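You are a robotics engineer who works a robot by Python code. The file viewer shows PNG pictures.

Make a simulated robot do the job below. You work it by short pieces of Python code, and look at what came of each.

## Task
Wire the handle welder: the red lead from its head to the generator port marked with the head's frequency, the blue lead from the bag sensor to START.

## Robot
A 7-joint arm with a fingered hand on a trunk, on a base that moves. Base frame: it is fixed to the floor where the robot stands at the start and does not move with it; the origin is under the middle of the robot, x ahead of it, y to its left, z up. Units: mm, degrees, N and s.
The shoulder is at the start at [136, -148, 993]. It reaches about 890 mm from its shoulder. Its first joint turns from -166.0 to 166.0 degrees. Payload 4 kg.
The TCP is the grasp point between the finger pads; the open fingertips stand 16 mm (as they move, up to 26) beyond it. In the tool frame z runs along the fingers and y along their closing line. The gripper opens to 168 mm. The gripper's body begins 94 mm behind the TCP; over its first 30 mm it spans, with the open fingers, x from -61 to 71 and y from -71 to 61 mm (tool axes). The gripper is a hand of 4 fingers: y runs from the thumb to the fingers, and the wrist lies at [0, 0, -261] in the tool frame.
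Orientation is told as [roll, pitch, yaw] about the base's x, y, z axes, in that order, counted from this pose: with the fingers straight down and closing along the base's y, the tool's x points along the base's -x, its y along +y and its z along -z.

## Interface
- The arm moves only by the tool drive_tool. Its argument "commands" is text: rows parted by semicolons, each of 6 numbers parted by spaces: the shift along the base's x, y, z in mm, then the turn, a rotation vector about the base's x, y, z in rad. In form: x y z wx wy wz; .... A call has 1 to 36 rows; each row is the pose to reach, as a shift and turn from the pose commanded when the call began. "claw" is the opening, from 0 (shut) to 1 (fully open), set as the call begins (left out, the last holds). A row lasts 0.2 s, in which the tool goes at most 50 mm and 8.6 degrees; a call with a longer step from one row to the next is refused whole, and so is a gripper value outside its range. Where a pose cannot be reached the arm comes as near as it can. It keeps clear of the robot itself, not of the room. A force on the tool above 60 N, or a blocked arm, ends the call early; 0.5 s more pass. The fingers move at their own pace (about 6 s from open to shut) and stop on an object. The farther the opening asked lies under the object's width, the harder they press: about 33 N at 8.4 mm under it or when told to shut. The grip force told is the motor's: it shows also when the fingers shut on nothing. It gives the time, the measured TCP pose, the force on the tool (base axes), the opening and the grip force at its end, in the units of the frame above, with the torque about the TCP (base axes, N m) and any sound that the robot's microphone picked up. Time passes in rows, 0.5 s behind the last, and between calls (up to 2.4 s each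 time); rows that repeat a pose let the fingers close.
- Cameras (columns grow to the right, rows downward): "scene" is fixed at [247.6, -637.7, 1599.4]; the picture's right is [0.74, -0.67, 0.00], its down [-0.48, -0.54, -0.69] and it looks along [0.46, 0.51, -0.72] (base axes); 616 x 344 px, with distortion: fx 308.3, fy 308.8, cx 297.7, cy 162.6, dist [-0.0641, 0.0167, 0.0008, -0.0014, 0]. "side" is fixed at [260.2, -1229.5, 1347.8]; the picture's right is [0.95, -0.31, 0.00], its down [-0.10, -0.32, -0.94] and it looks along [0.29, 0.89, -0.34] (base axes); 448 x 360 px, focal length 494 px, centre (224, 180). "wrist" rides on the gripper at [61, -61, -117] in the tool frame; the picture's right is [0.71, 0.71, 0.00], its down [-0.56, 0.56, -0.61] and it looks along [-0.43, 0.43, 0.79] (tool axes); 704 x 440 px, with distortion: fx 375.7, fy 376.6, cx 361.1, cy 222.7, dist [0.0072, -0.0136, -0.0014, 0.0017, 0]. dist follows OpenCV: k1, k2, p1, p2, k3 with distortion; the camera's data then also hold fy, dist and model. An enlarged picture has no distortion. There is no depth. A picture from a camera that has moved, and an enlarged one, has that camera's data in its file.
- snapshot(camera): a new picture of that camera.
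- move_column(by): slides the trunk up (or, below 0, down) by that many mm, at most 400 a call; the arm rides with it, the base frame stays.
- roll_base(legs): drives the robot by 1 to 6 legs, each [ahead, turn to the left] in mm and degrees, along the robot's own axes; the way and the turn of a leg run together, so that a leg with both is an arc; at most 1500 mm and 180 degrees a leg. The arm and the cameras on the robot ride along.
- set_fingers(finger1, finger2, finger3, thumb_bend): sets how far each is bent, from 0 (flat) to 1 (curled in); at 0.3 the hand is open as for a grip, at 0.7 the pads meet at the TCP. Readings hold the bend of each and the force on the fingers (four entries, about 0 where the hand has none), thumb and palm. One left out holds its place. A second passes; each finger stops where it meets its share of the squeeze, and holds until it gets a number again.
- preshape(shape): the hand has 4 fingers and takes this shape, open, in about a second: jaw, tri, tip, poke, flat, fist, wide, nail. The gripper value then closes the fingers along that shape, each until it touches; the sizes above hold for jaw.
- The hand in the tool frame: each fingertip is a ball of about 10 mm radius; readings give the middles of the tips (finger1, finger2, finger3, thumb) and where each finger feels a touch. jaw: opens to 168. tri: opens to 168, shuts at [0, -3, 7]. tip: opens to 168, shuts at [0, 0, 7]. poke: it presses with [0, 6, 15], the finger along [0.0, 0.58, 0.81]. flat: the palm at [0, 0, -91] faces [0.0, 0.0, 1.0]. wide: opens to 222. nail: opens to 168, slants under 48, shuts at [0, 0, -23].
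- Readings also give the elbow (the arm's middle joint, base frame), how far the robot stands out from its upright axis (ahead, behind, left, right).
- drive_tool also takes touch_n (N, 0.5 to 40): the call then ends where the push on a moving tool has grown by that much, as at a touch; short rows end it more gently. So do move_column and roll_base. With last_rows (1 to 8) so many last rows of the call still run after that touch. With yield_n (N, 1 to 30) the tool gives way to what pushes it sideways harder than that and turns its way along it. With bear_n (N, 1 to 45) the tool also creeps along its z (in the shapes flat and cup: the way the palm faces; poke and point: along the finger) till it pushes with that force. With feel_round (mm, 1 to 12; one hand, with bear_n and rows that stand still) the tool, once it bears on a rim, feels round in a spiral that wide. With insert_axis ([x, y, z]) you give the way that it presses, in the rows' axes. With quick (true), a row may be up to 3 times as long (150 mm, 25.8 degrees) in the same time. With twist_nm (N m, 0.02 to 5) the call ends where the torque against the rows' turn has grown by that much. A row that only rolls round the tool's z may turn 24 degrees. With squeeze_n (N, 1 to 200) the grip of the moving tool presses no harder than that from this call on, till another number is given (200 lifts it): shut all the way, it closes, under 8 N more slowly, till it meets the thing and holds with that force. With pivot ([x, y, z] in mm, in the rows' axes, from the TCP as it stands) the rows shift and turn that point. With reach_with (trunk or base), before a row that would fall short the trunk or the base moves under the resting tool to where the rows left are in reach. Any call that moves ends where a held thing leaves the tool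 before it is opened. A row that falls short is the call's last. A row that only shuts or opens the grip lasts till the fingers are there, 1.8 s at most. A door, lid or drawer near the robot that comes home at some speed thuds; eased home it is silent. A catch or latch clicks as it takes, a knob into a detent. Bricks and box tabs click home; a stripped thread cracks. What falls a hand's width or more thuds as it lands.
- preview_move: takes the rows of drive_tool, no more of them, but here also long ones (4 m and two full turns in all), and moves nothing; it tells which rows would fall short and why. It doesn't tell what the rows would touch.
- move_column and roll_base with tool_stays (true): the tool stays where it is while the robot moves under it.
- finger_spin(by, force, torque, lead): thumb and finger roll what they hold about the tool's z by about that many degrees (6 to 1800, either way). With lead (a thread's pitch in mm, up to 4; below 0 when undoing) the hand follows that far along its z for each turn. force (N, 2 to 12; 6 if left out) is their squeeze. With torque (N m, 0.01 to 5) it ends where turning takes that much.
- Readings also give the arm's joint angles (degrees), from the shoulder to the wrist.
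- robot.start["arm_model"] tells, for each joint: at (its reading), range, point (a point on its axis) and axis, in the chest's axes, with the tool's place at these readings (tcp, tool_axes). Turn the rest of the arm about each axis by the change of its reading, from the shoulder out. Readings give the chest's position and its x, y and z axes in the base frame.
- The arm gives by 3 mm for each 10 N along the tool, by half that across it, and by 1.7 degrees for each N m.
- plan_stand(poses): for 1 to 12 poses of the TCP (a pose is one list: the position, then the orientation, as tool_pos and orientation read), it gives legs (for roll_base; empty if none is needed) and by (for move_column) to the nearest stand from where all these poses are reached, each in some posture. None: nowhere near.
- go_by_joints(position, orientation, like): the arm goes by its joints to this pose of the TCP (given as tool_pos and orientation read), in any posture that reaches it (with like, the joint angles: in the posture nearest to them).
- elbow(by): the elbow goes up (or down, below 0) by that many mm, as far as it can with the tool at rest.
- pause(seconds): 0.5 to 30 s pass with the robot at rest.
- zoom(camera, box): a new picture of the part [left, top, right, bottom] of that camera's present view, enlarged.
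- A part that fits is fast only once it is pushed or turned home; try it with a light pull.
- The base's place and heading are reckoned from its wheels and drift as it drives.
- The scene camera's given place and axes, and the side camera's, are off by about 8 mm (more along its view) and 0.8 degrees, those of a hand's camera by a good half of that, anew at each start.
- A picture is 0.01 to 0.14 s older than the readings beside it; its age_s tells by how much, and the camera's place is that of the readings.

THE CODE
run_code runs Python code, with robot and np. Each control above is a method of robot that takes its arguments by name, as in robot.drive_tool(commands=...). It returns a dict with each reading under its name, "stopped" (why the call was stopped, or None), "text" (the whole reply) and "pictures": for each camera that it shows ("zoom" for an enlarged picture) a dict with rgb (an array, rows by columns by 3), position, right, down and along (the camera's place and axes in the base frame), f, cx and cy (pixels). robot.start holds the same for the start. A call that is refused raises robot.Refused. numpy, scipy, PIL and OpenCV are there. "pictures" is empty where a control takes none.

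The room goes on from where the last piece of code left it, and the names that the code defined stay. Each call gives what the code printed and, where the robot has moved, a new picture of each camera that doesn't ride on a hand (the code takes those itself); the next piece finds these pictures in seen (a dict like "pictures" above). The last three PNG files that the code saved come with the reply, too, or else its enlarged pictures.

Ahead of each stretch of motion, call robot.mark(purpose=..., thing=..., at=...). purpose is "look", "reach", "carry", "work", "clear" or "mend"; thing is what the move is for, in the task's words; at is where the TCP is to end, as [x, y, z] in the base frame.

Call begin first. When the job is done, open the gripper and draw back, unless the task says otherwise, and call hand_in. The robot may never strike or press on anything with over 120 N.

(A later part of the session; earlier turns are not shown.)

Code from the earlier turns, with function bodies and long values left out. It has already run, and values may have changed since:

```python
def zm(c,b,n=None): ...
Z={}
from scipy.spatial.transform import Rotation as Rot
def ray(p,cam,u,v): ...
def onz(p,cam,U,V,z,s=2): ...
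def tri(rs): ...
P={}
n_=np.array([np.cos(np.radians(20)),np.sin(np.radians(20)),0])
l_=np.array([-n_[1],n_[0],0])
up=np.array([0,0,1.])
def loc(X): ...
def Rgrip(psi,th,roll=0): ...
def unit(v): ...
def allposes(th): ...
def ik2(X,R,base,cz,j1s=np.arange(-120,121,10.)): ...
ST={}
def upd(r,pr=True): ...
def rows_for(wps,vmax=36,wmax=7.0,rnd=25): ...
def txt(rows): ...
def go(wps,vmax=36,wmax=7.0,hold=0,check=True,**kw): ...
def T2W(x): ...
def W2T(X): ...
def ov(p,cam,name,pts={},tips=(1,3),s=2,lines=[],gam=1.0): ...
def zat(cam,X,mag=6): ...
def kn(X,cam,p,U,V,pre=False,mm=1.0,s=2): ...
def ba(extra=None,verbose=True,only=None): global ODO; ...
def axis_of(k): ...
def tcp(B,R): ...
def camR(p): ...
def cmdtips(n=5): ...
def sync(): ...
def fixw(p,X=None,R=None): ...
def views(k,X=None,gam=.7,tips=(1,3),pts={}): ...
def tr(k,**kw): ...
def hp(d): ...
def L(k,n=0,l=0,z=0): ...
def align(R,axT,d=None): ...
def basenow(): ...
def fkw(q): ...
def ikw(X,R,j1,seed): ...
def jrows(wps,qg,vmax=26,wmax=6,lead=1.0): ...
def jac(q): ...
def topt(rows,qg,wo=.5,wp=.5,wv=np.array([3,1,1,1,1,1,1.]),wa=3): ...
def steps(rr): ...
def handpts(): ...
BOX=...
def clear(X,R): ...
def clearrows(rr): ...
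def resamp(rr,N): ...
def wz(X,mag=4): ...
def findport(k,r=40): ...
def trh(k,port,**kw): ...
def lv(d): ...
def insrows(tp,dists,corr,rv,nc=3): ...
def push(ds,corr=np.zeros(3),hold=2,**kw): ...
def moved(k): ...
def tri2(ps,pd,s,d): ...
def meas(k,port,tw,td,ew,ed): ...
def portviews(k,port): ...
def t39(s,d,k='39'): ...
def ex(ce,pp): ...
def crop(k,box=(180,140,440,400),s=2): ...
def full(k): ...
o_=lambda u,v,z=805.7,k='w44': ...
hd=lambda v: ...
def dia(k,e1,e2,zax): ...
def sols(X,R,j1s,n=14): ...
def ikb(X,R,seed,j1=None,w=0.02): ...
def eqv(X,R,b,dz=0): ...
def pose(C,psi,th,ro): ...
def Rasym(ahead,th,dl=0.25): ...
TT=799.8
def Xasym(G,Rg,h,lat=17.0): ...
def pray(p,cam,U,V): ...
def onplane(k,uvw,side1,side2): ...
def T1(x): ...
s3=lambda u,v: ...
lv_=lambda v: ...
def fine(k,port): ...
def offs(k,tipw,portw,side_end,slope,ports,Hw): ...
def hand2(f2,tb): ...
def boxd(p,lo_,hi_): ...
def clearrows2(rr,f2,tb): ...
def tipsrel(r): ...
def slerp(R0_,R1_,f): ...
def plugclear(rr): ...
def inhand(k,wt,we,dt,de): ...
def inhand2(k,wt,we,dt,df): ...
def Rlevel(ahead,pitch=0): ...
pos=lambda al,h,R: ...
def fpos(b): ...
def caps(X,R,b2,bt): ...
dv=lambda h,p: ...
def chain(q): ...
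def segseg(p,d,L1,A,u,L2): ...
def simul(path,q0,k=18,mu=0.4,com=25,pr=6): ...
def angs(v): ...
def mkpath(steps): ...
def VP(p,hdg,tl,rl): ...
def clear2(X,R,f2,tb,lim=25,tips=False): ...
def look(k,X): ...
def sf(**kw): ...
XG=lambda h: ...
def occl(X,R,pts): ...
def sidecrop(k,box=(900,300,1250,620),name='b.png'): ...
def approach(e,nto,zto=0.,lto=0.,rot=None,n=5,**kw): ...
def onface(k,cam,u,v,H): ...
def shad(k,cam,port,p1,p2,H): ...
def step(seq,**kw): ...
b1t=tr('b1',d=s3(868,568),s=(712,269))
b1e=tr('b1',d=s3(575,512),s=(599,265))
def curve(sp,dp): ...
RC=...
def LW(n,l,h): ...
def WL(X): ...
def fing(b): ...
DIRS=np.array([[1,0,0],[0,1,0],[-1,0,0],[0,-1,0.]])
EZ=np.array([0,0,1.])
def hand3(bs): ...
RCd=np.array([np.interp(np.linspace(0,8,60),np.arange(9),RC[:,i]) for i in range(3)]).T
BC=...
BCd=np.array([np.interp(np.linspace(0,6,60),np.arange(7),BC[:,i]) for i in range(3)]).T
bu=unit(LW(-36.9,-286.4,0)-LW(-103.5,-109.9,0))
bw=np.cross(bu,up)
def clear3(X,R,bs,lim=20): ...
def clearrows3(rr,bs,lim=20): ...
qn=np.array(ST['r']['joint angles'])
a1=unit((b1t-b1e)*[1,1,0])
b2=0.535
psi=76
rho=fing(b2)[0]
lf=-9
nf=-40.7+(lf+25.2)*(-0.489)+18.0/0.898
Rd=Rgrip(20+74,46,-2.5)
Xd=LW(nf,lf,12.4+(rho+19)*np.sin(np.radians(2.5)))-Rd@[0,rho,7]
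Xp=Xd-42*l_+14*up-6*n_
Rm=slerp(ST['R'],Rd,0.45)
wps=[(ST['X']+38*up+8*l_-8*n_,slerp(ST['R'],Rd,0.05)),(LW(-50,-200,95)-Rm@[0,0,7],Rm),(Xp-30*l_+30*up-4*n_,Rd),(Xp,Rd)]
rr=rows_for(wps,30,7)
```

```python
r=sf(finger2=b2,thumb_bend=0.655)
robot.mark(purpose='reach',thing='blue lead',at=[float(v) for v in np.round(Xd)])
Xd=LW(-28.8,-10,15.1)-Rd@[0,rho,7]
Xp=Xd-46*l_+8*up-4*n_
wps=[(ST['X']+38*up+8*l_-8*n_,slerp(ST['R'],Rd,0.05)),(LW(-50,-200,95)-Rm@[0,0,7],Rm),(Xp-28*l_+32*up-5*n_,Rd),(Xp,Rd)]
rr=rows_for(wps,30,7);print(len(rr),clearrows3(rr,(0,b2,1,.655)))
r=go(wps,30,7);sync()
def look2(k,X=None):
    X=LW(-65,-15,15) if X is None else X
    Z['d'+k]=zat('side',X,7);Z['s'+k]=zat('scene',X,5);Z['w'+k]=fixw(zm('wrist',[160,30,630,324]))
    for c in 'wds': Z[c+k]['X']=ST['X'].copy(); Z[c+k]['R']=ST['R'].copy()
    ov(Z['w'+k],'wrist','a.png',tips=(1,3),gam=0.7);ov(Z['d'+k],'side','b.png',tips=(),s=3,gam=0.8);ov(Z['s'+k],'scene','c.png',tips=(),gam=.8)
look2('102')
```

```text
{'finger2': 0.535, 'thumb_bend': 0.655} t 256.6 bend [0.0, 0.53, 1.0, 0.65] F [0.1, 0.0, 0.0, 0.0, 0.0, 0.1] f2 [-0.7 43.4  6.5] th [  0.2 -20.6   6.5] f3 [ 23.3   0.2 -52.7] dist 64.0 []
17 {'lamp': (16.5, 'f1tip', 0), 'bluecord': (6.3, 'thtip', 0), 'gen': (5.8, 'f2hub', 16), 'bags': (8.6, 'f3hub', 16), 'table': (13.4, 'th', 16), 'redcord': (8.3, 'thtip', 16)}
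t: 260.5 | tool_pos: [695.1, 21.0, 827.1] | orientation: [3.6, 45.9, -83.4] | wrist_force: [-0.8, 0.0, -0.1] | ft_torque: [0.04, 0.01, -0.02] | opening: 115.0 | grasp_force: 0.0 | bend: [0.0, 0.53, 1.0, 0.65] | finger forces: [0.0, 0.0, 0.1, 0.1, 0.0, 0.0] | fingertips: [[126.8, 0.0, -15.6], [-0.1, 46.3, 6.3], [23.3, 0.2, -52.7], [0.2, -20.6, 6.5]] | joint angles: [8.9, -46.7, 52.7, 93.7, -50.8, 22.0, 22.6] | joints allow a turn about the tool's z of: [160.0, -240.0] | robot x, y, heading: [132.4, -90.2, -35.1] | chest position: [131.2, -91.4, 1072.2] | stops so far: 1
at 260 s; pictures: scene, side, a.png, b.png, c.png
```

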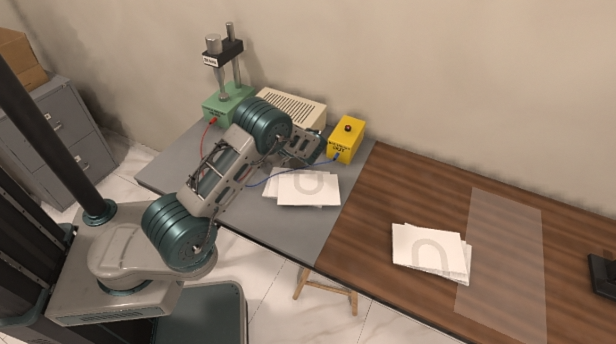

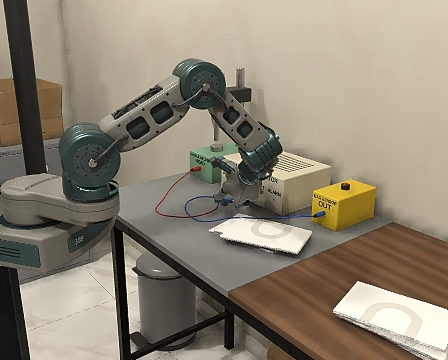

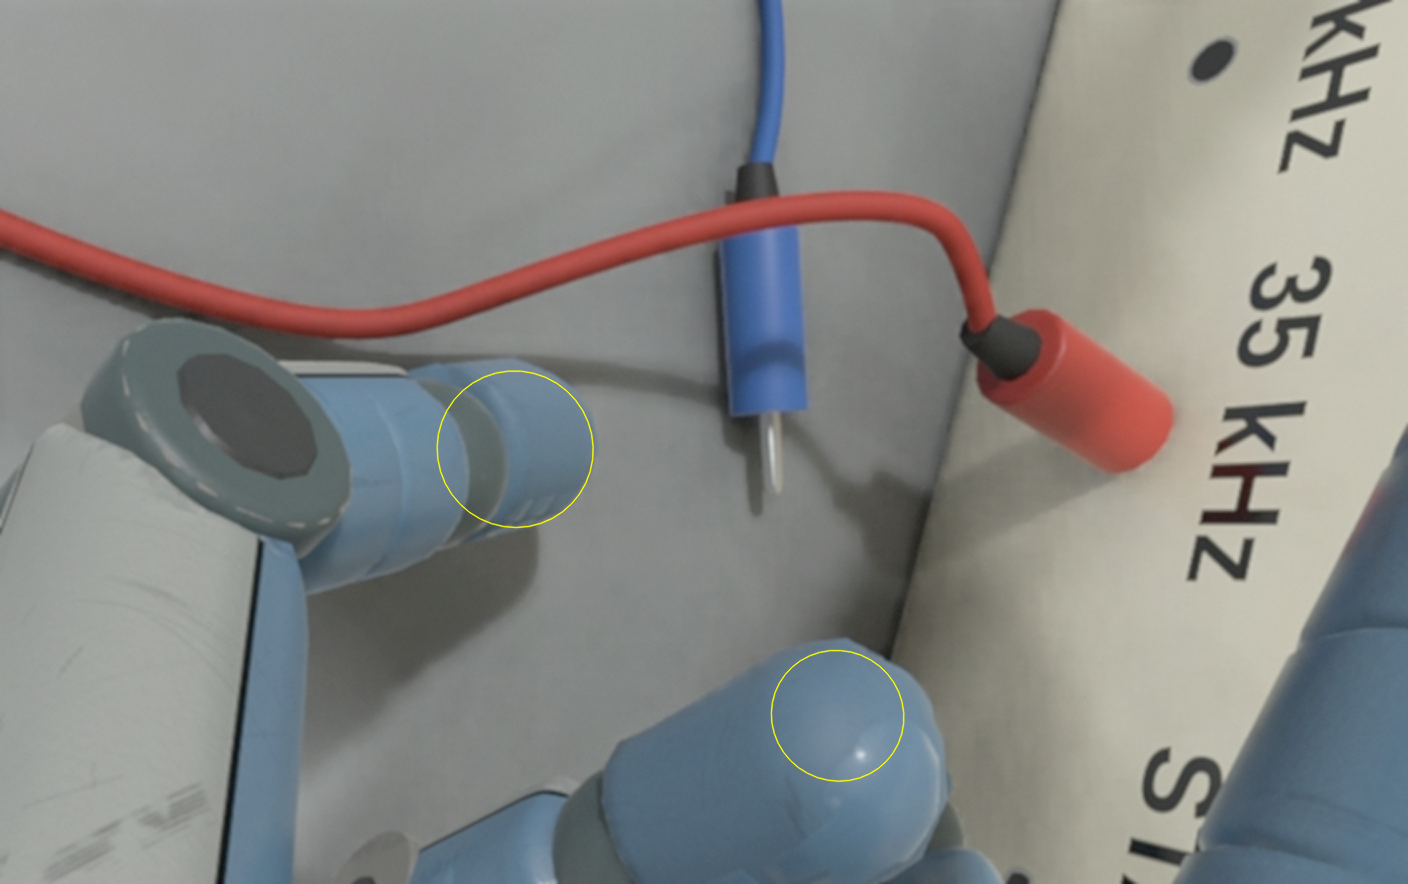

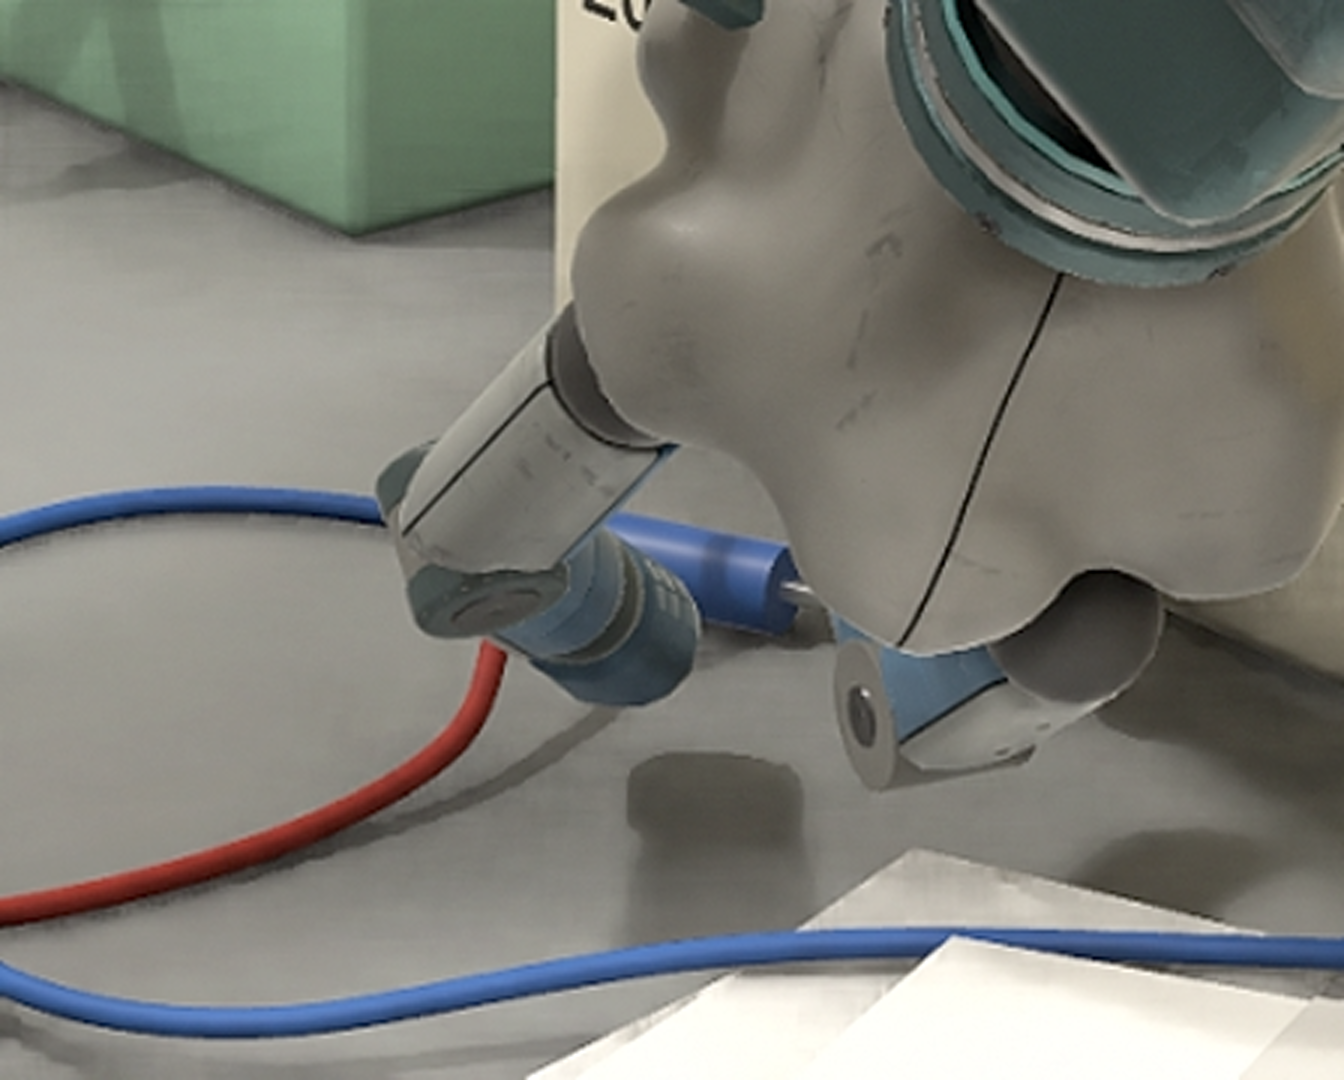

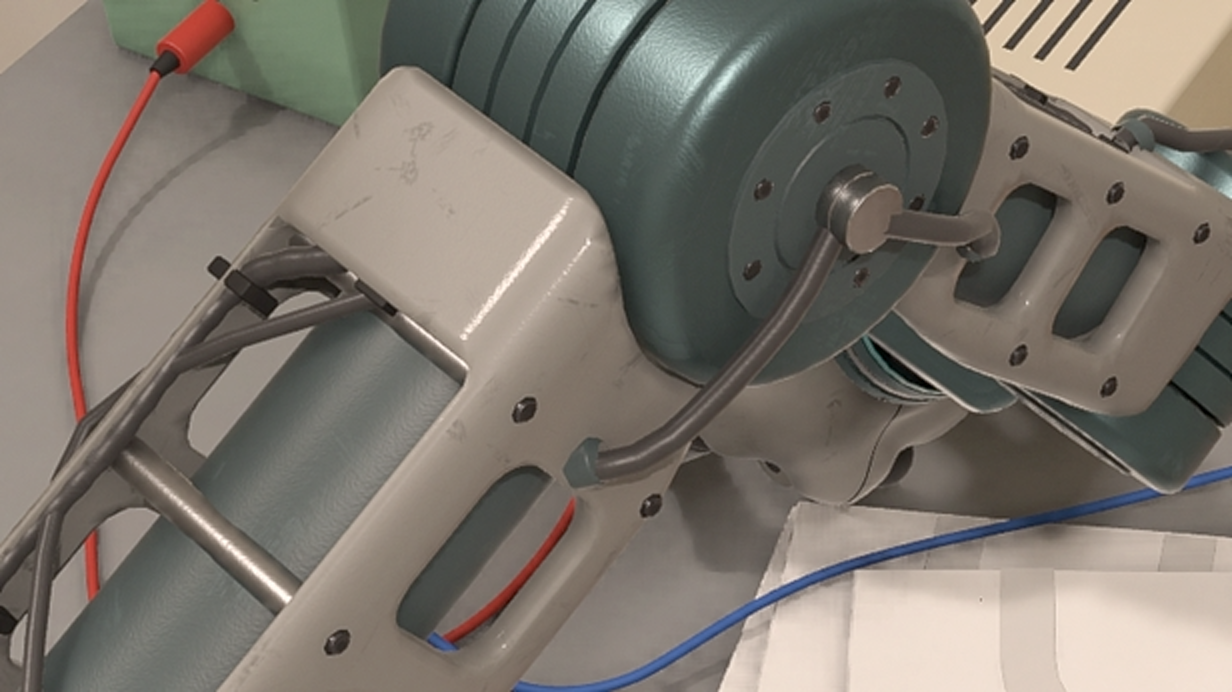

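```python
t1=o_(775,492,806.3,'w102');e1=o_(755,167,806.3,'w102');print(WL(t1),WL(e1),np.linalg.norm(t1-e1),WL(o_(1057,2,TT,'w102')),WL(o_(897,632,TT,'w102')))
print([np.round(WL(T2W(np.array(x))),1) for x in ST['r']['fingertips']],lv(np.array(ST['r']['tool_pos'])-ST['X']))
wf=fixw(robot.snapshot(camera='wrist')['pictures']['wrist']);ov(wf,'wrist','a.png',tips=(1,3),pts={'hub':T2W([0,74,-48]),'start':P['start']},gam=.7)
```

```text
[-41.31 -23.44   6.5 ] [-63.26  24.16   6.5 ] 52.416337244395514 [ 0.6  98.58  0.  ] [  1.51 -35.68   0.  ]
[array([-60.4,  27. , 127.7]), array([-31.5, -56.7,  23.3]), array([-85.4, -68.5,  79.1]), array([-95.6, -38. ,  20.5])] [-0.92 -0.85  1.54]
at 260 s; pictures: a.png
```

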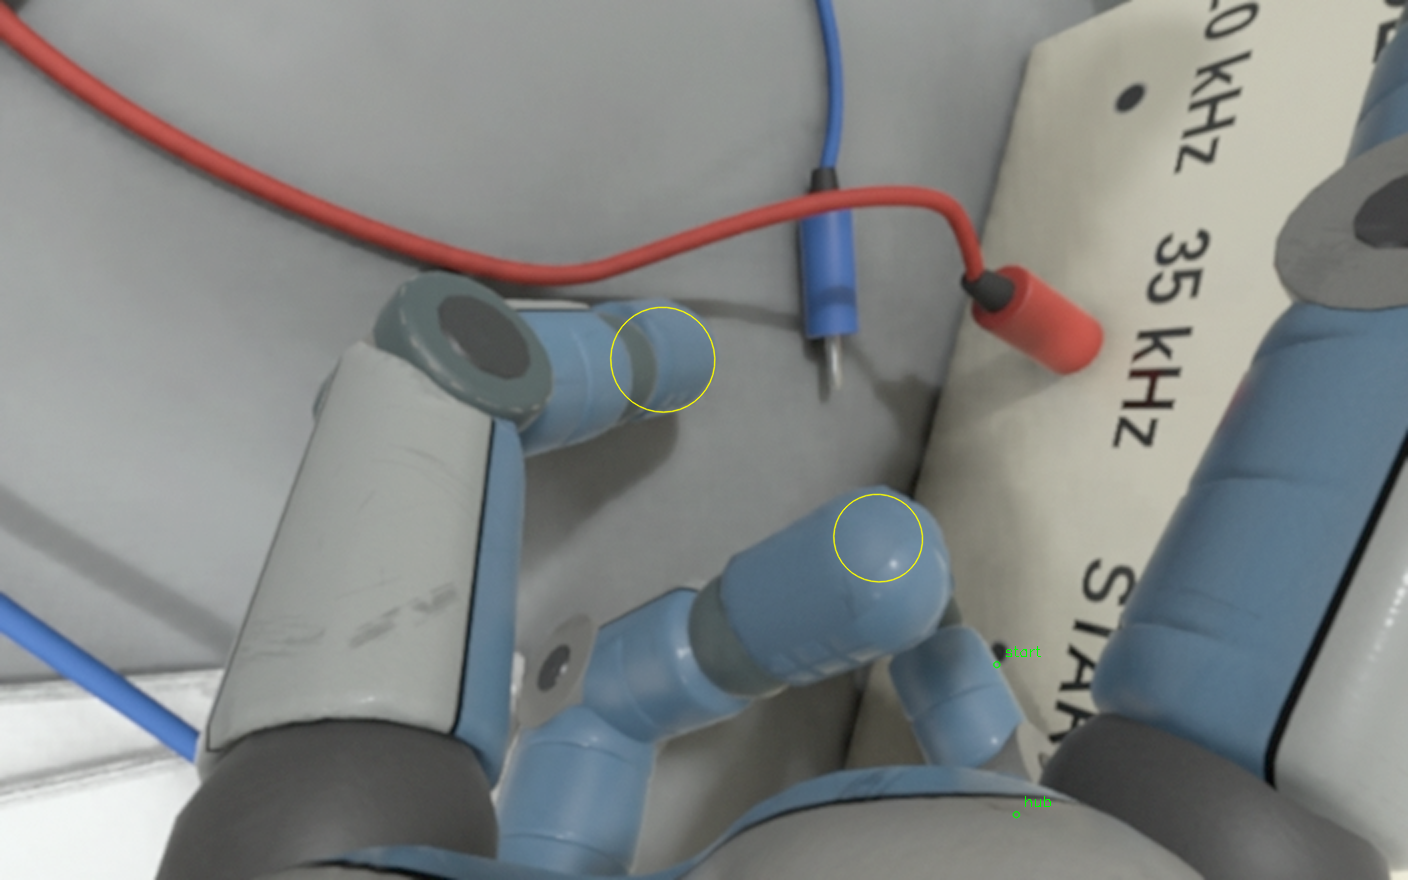

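```python
r=step([(0.2,2,-0.8),(0.6,6,-2.2),(1.2,11,-4),(1.8,16,-5.2),(2.3,21,-6),(2.7,26,-6.3),(2.7,31,-6.5),(2.7,36,-6.7),(2.7,41,-7),(2.7,45,-7.4),(2.7,47,-7.9)],touch_n=3)
print([np.round(WL(T2W(np.array(x))),1) for x in ST['r']['fingertips']],lv(np.array(ST['r']['tool_pos'])-ST['X']))
look2('103')
```

```text
t: 263.0 | tool_pos: [682.1, 68.0, 817.3] | orientation: [3.5, 45.8, -83.5] | wrist_force: [0.3, 0.3, 0.1] | ft_torque: [-0.03, 0.04, 0.0] | opening: 115.0 | grasp_force: 0.0 | bend: [0.0, 0.53, 1.0, 0.65] | finger forces: [0.0, 0.0, 0.1, 0.0, 0.0, 0.0] | fingertips: [[126.8, 0.0, -15.6], [-0.1, 46.3, 6.3], [23.3, 0.2, -52.7], [-0.6, -19.8, 6.3]] | joint angles: [7.9, -52.6, 52.9, 95.3, -47.9, 16.3, 25.1] | joints allow a turn about the tool's z of: [160.0, -240.0] | robot x, y, heading: [132.4, -90.2, -35.1] | chest position: [131.3, -91.3, 1072.5] | stops so far: 1
[array([-57.8,  74. , 120. ]), array([-29. ,  -9.8,  15.7]), array([-82.8, -21.5,  71.6]), array([-92.6,   8.1,  12.5])] [ 0.5   0.82 -0.7 ]
at 263 s; pictures: scene, side, a.png, b.png, c.png
```

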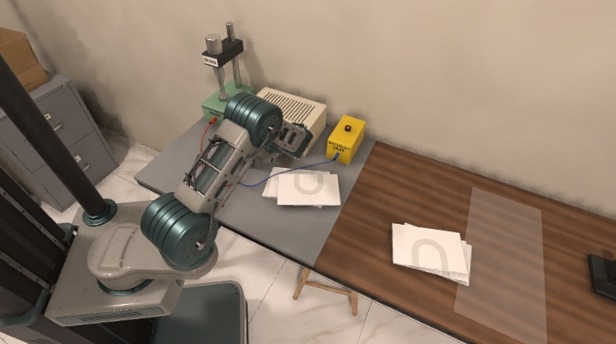

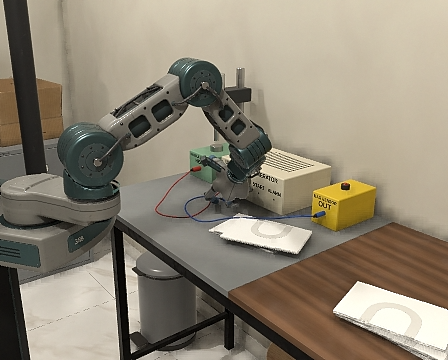

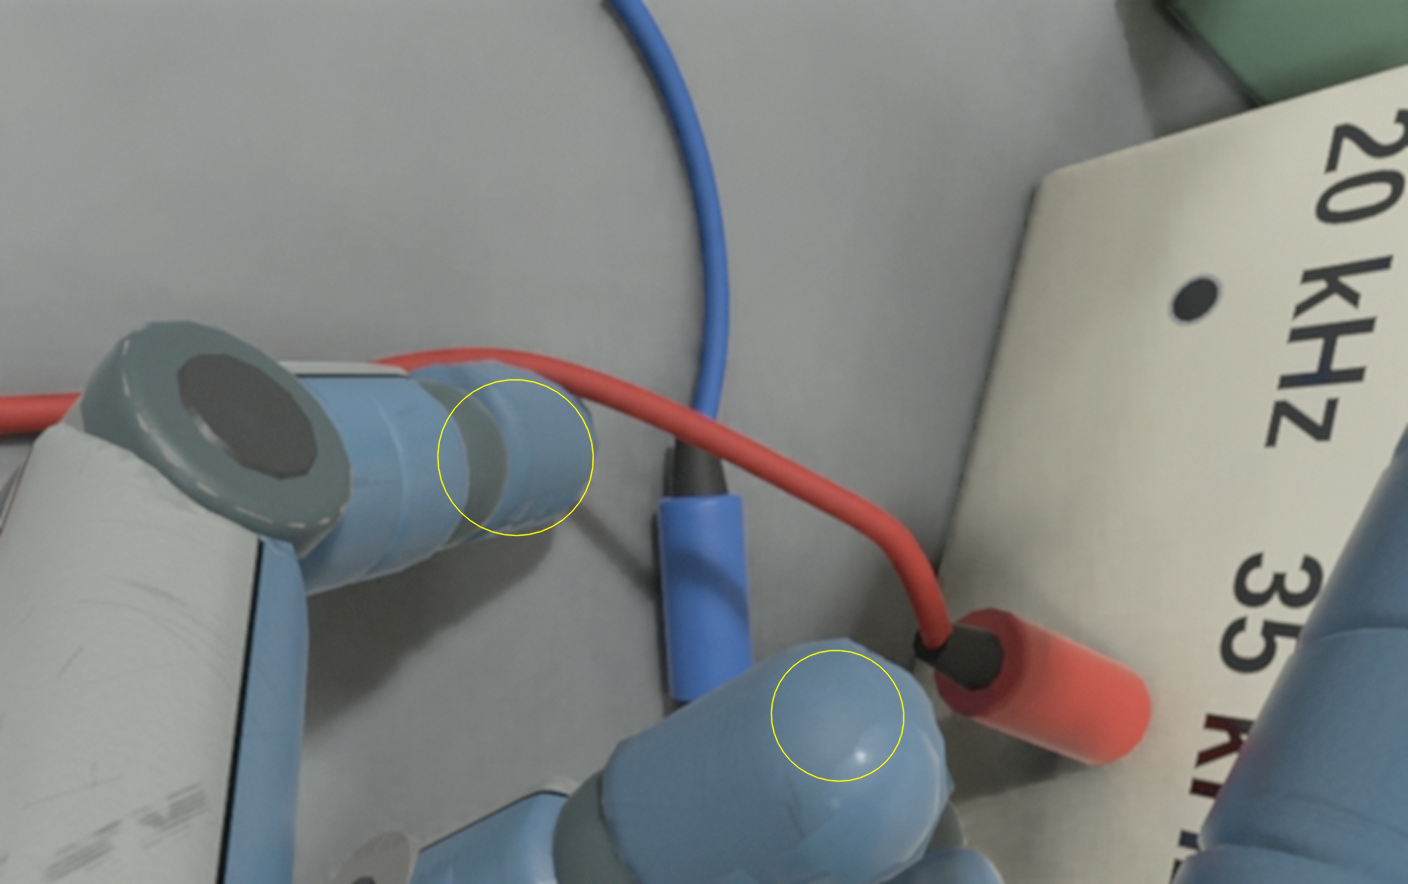

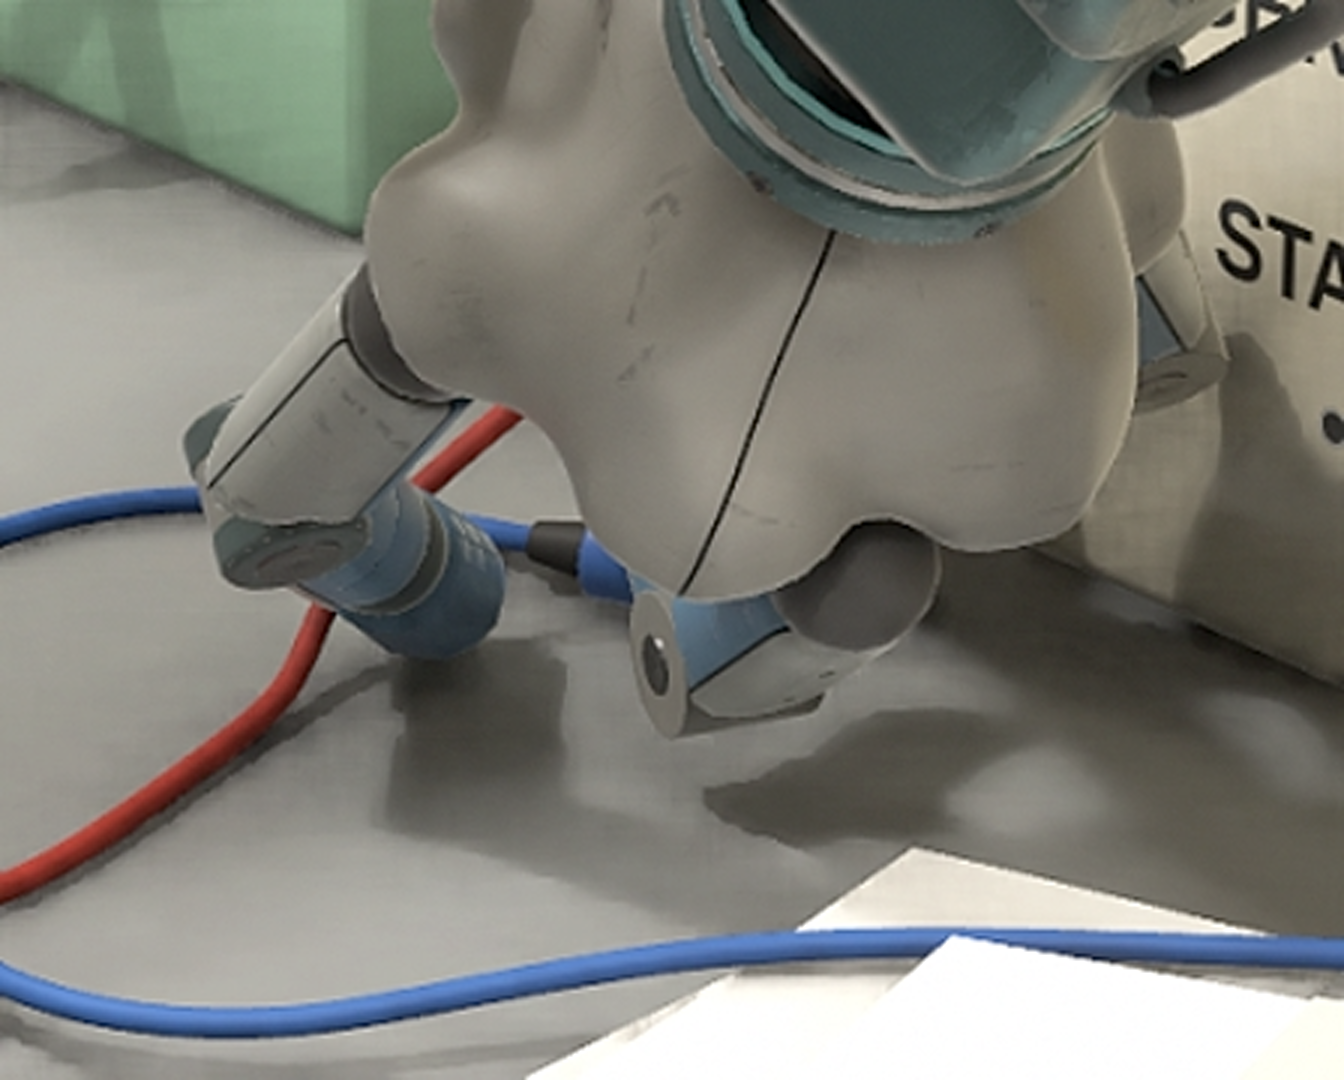

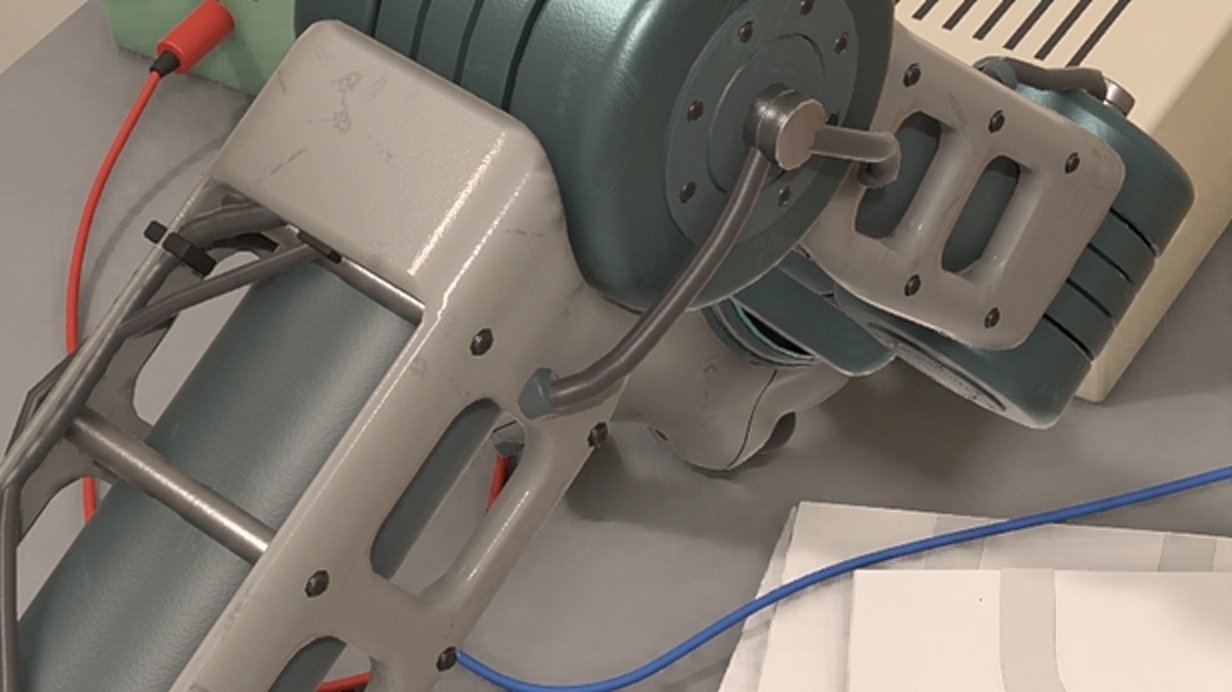

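```python
r=sf(finger2=0.686,thumb_bend=0.690);look2('104')
```

```text
{'finger2': 0.686, 'thumb_bend': 0.69} t 264.3 bend [0.0, 0.66, 1.0, 0.69] F [0.1, 0.7, 0.0, 0.0, 0.7, 0.1] f2 [ 1.  18.4  7.5] th [  0.1 -12.    7.5] f3 [ 23.3   0.2 -52.7] dist 30.4 ['touch: [-, [-3.9, 10.0, 7.0], -, [-0.3, -4.7, 12.7]]']
at 264 s; pictures: scene, side, a.png, b.png, c.png
```

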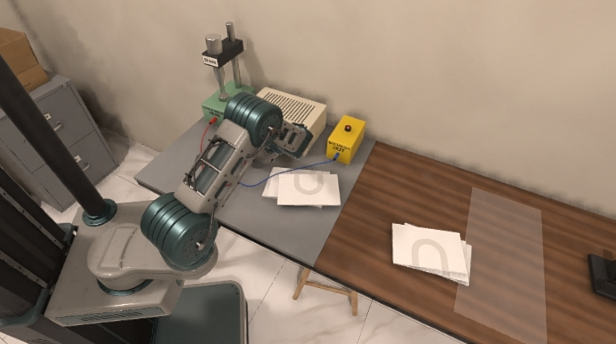

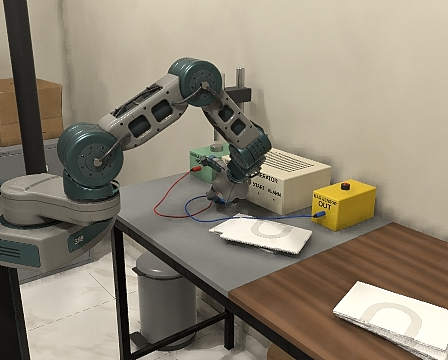

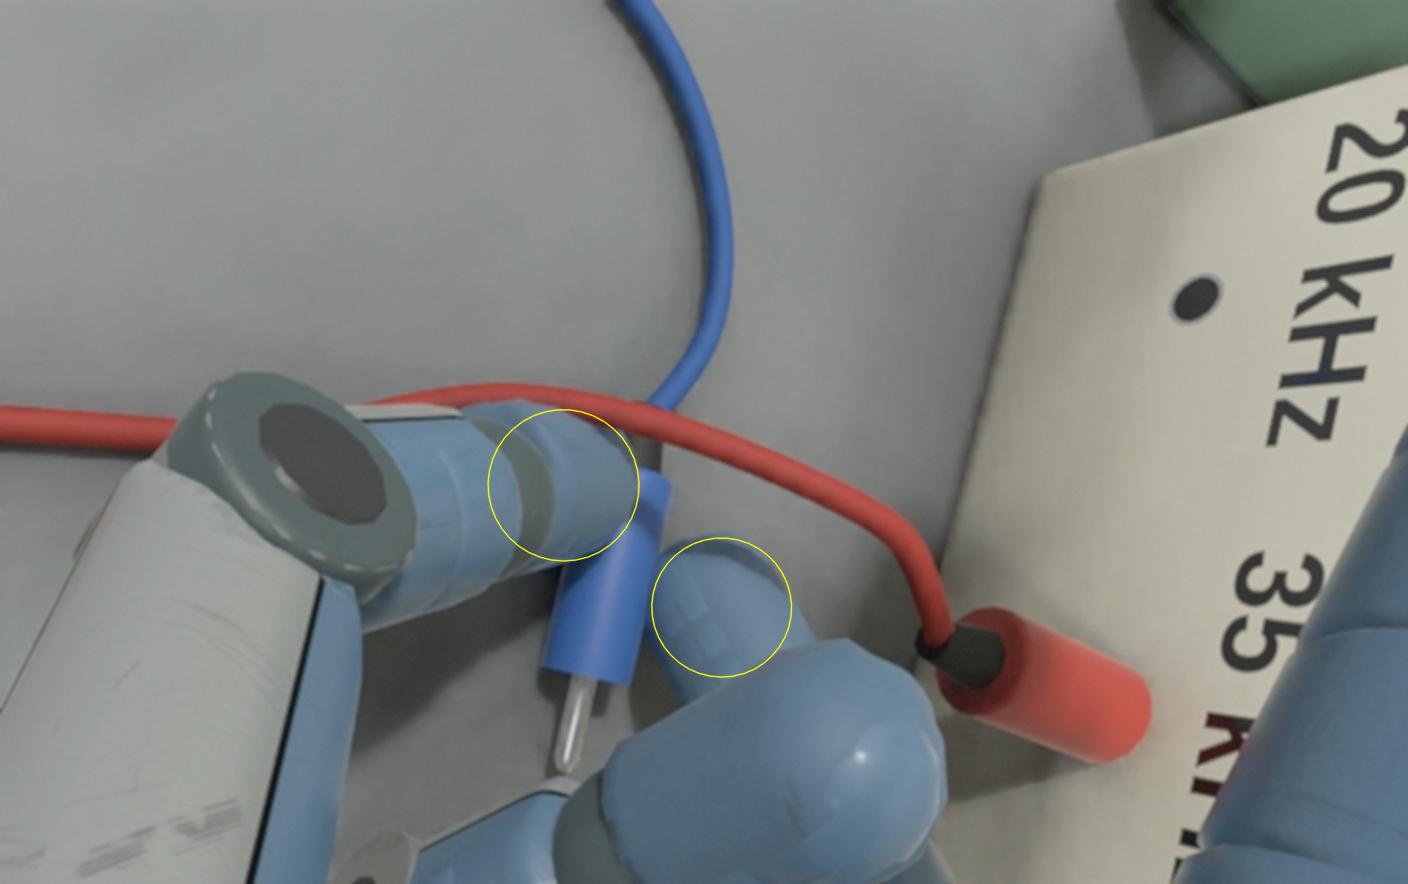

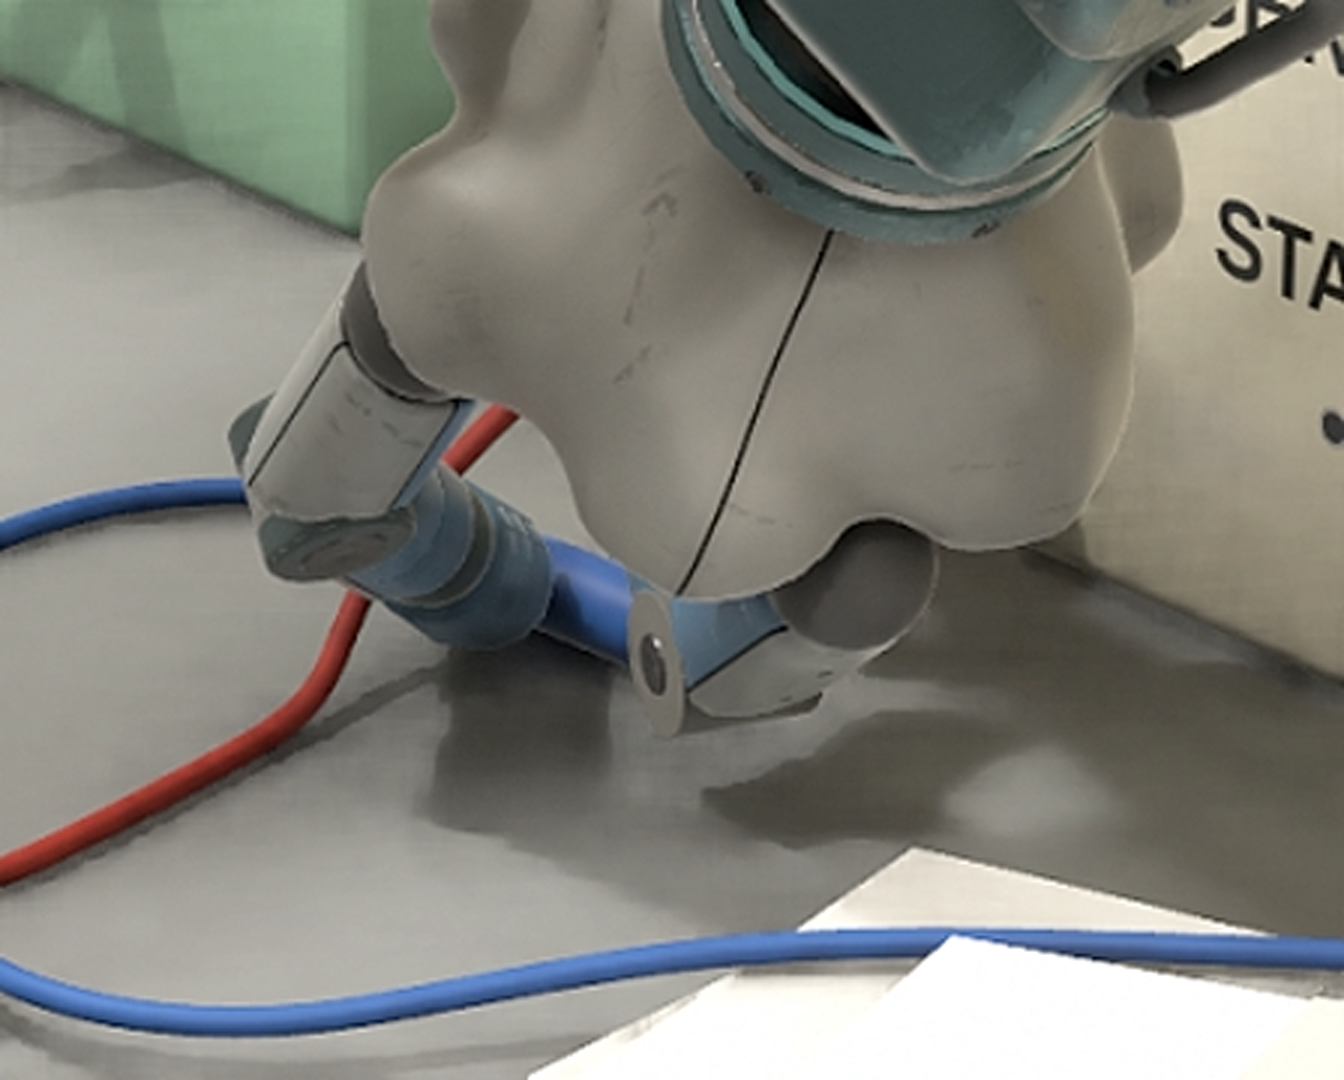

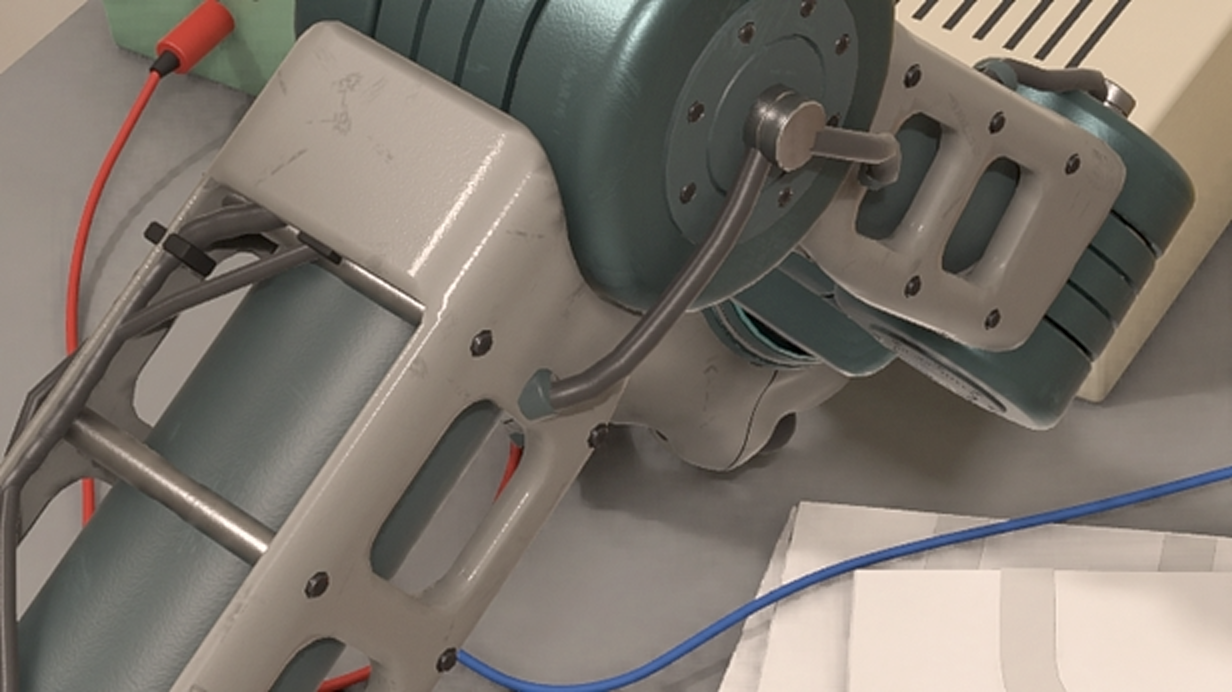

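```python
def PC(n,l,h,psi,tl,rl=0):
    Rv=Rgrip(20+psi,tl,rl);return (LW(n,l,h)-Rv@[0,0,7],Rv)
print(WL(T2W([0,0,7])))
for tl in (15,20,25):
    print(tl,clear3(*PC(-79,-70,13.2,122,tl),(0,.65,1,.65)),np.round(ikb(*PC(-79,-70,13.2,122,tl),np.array(ST['r']['joint angles']))[0]))
wps=[PC(-74,-14,13.1,86,42,-1),PC(-78,-45,13.2,100,31),PC(-79,-70,13.3,123,20)]
rr=rows_for(wps,8,5);print(len(rr),clearrows3(rr,(0,.68,1,.68)));print(robot.preview_move(commands=txt(rr))['text'])
print([np.round([WL(ST['X']+w[:3]+Rot.from_rotvec(w[3:]).as_matrix()@ST['R']@np.array([0,y_,7.3]))[2] for y_ in (14,-14)],1).tolist() for w in rr])
look2('105')
```

```text
[-73.31   3.49  13.33]
15 {'gen': (-1.5, 'palm'), 'bags': (11.8, 'th'), 'table': (8.1, 'f2')} [ -1. -53.  51.  75. -25.  60. -13.]
20 {'gen': (-7.0, 'palm'), 'bags': (10.5, 'th'), 'table': (8.0, 'f2')} [ -2. -47.  55.  70. -36.  63.  -6.]
25 {'gen': (-11.2, 'palm'), 'bags': (9.1, 'th'), 'table': (7.8, 'f2')} [ -7. -37.  59.  65. -48.  65.  -0.]
14 {'table': (5.8, 'th', 0), 'redplug': (8.1, 'f2', 0), 'redcord': (-10.0, 'th', 2), 'gen': (-7.7, 'palm', 13), 'bags': (12.7, 'th', 13)}
every row is in reach
fingertips at the last pose, as now bent (base frame): [[613.0, 68.0, 878.0], [711.0, 13.0, 813.0], [701.0, 2.0, 876.0], [695.0, -9.0, 813.0]]
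[[13.7, 12.5], [13.5, 12.5], [13.3, 12.6], [13.1, 12.6], [13.1, 12.6], [13.1, 12.7], [13.0, 12.9], [13.0, 12.9], [13.1, 12.8], [13.1, 12.8], [13.1, 12.9], [13.1, 12.9], [13.0, 13.0], [13.0, 13.0]]
at 264 s; pictures: scene, side, a.png, b.png, c.png
```

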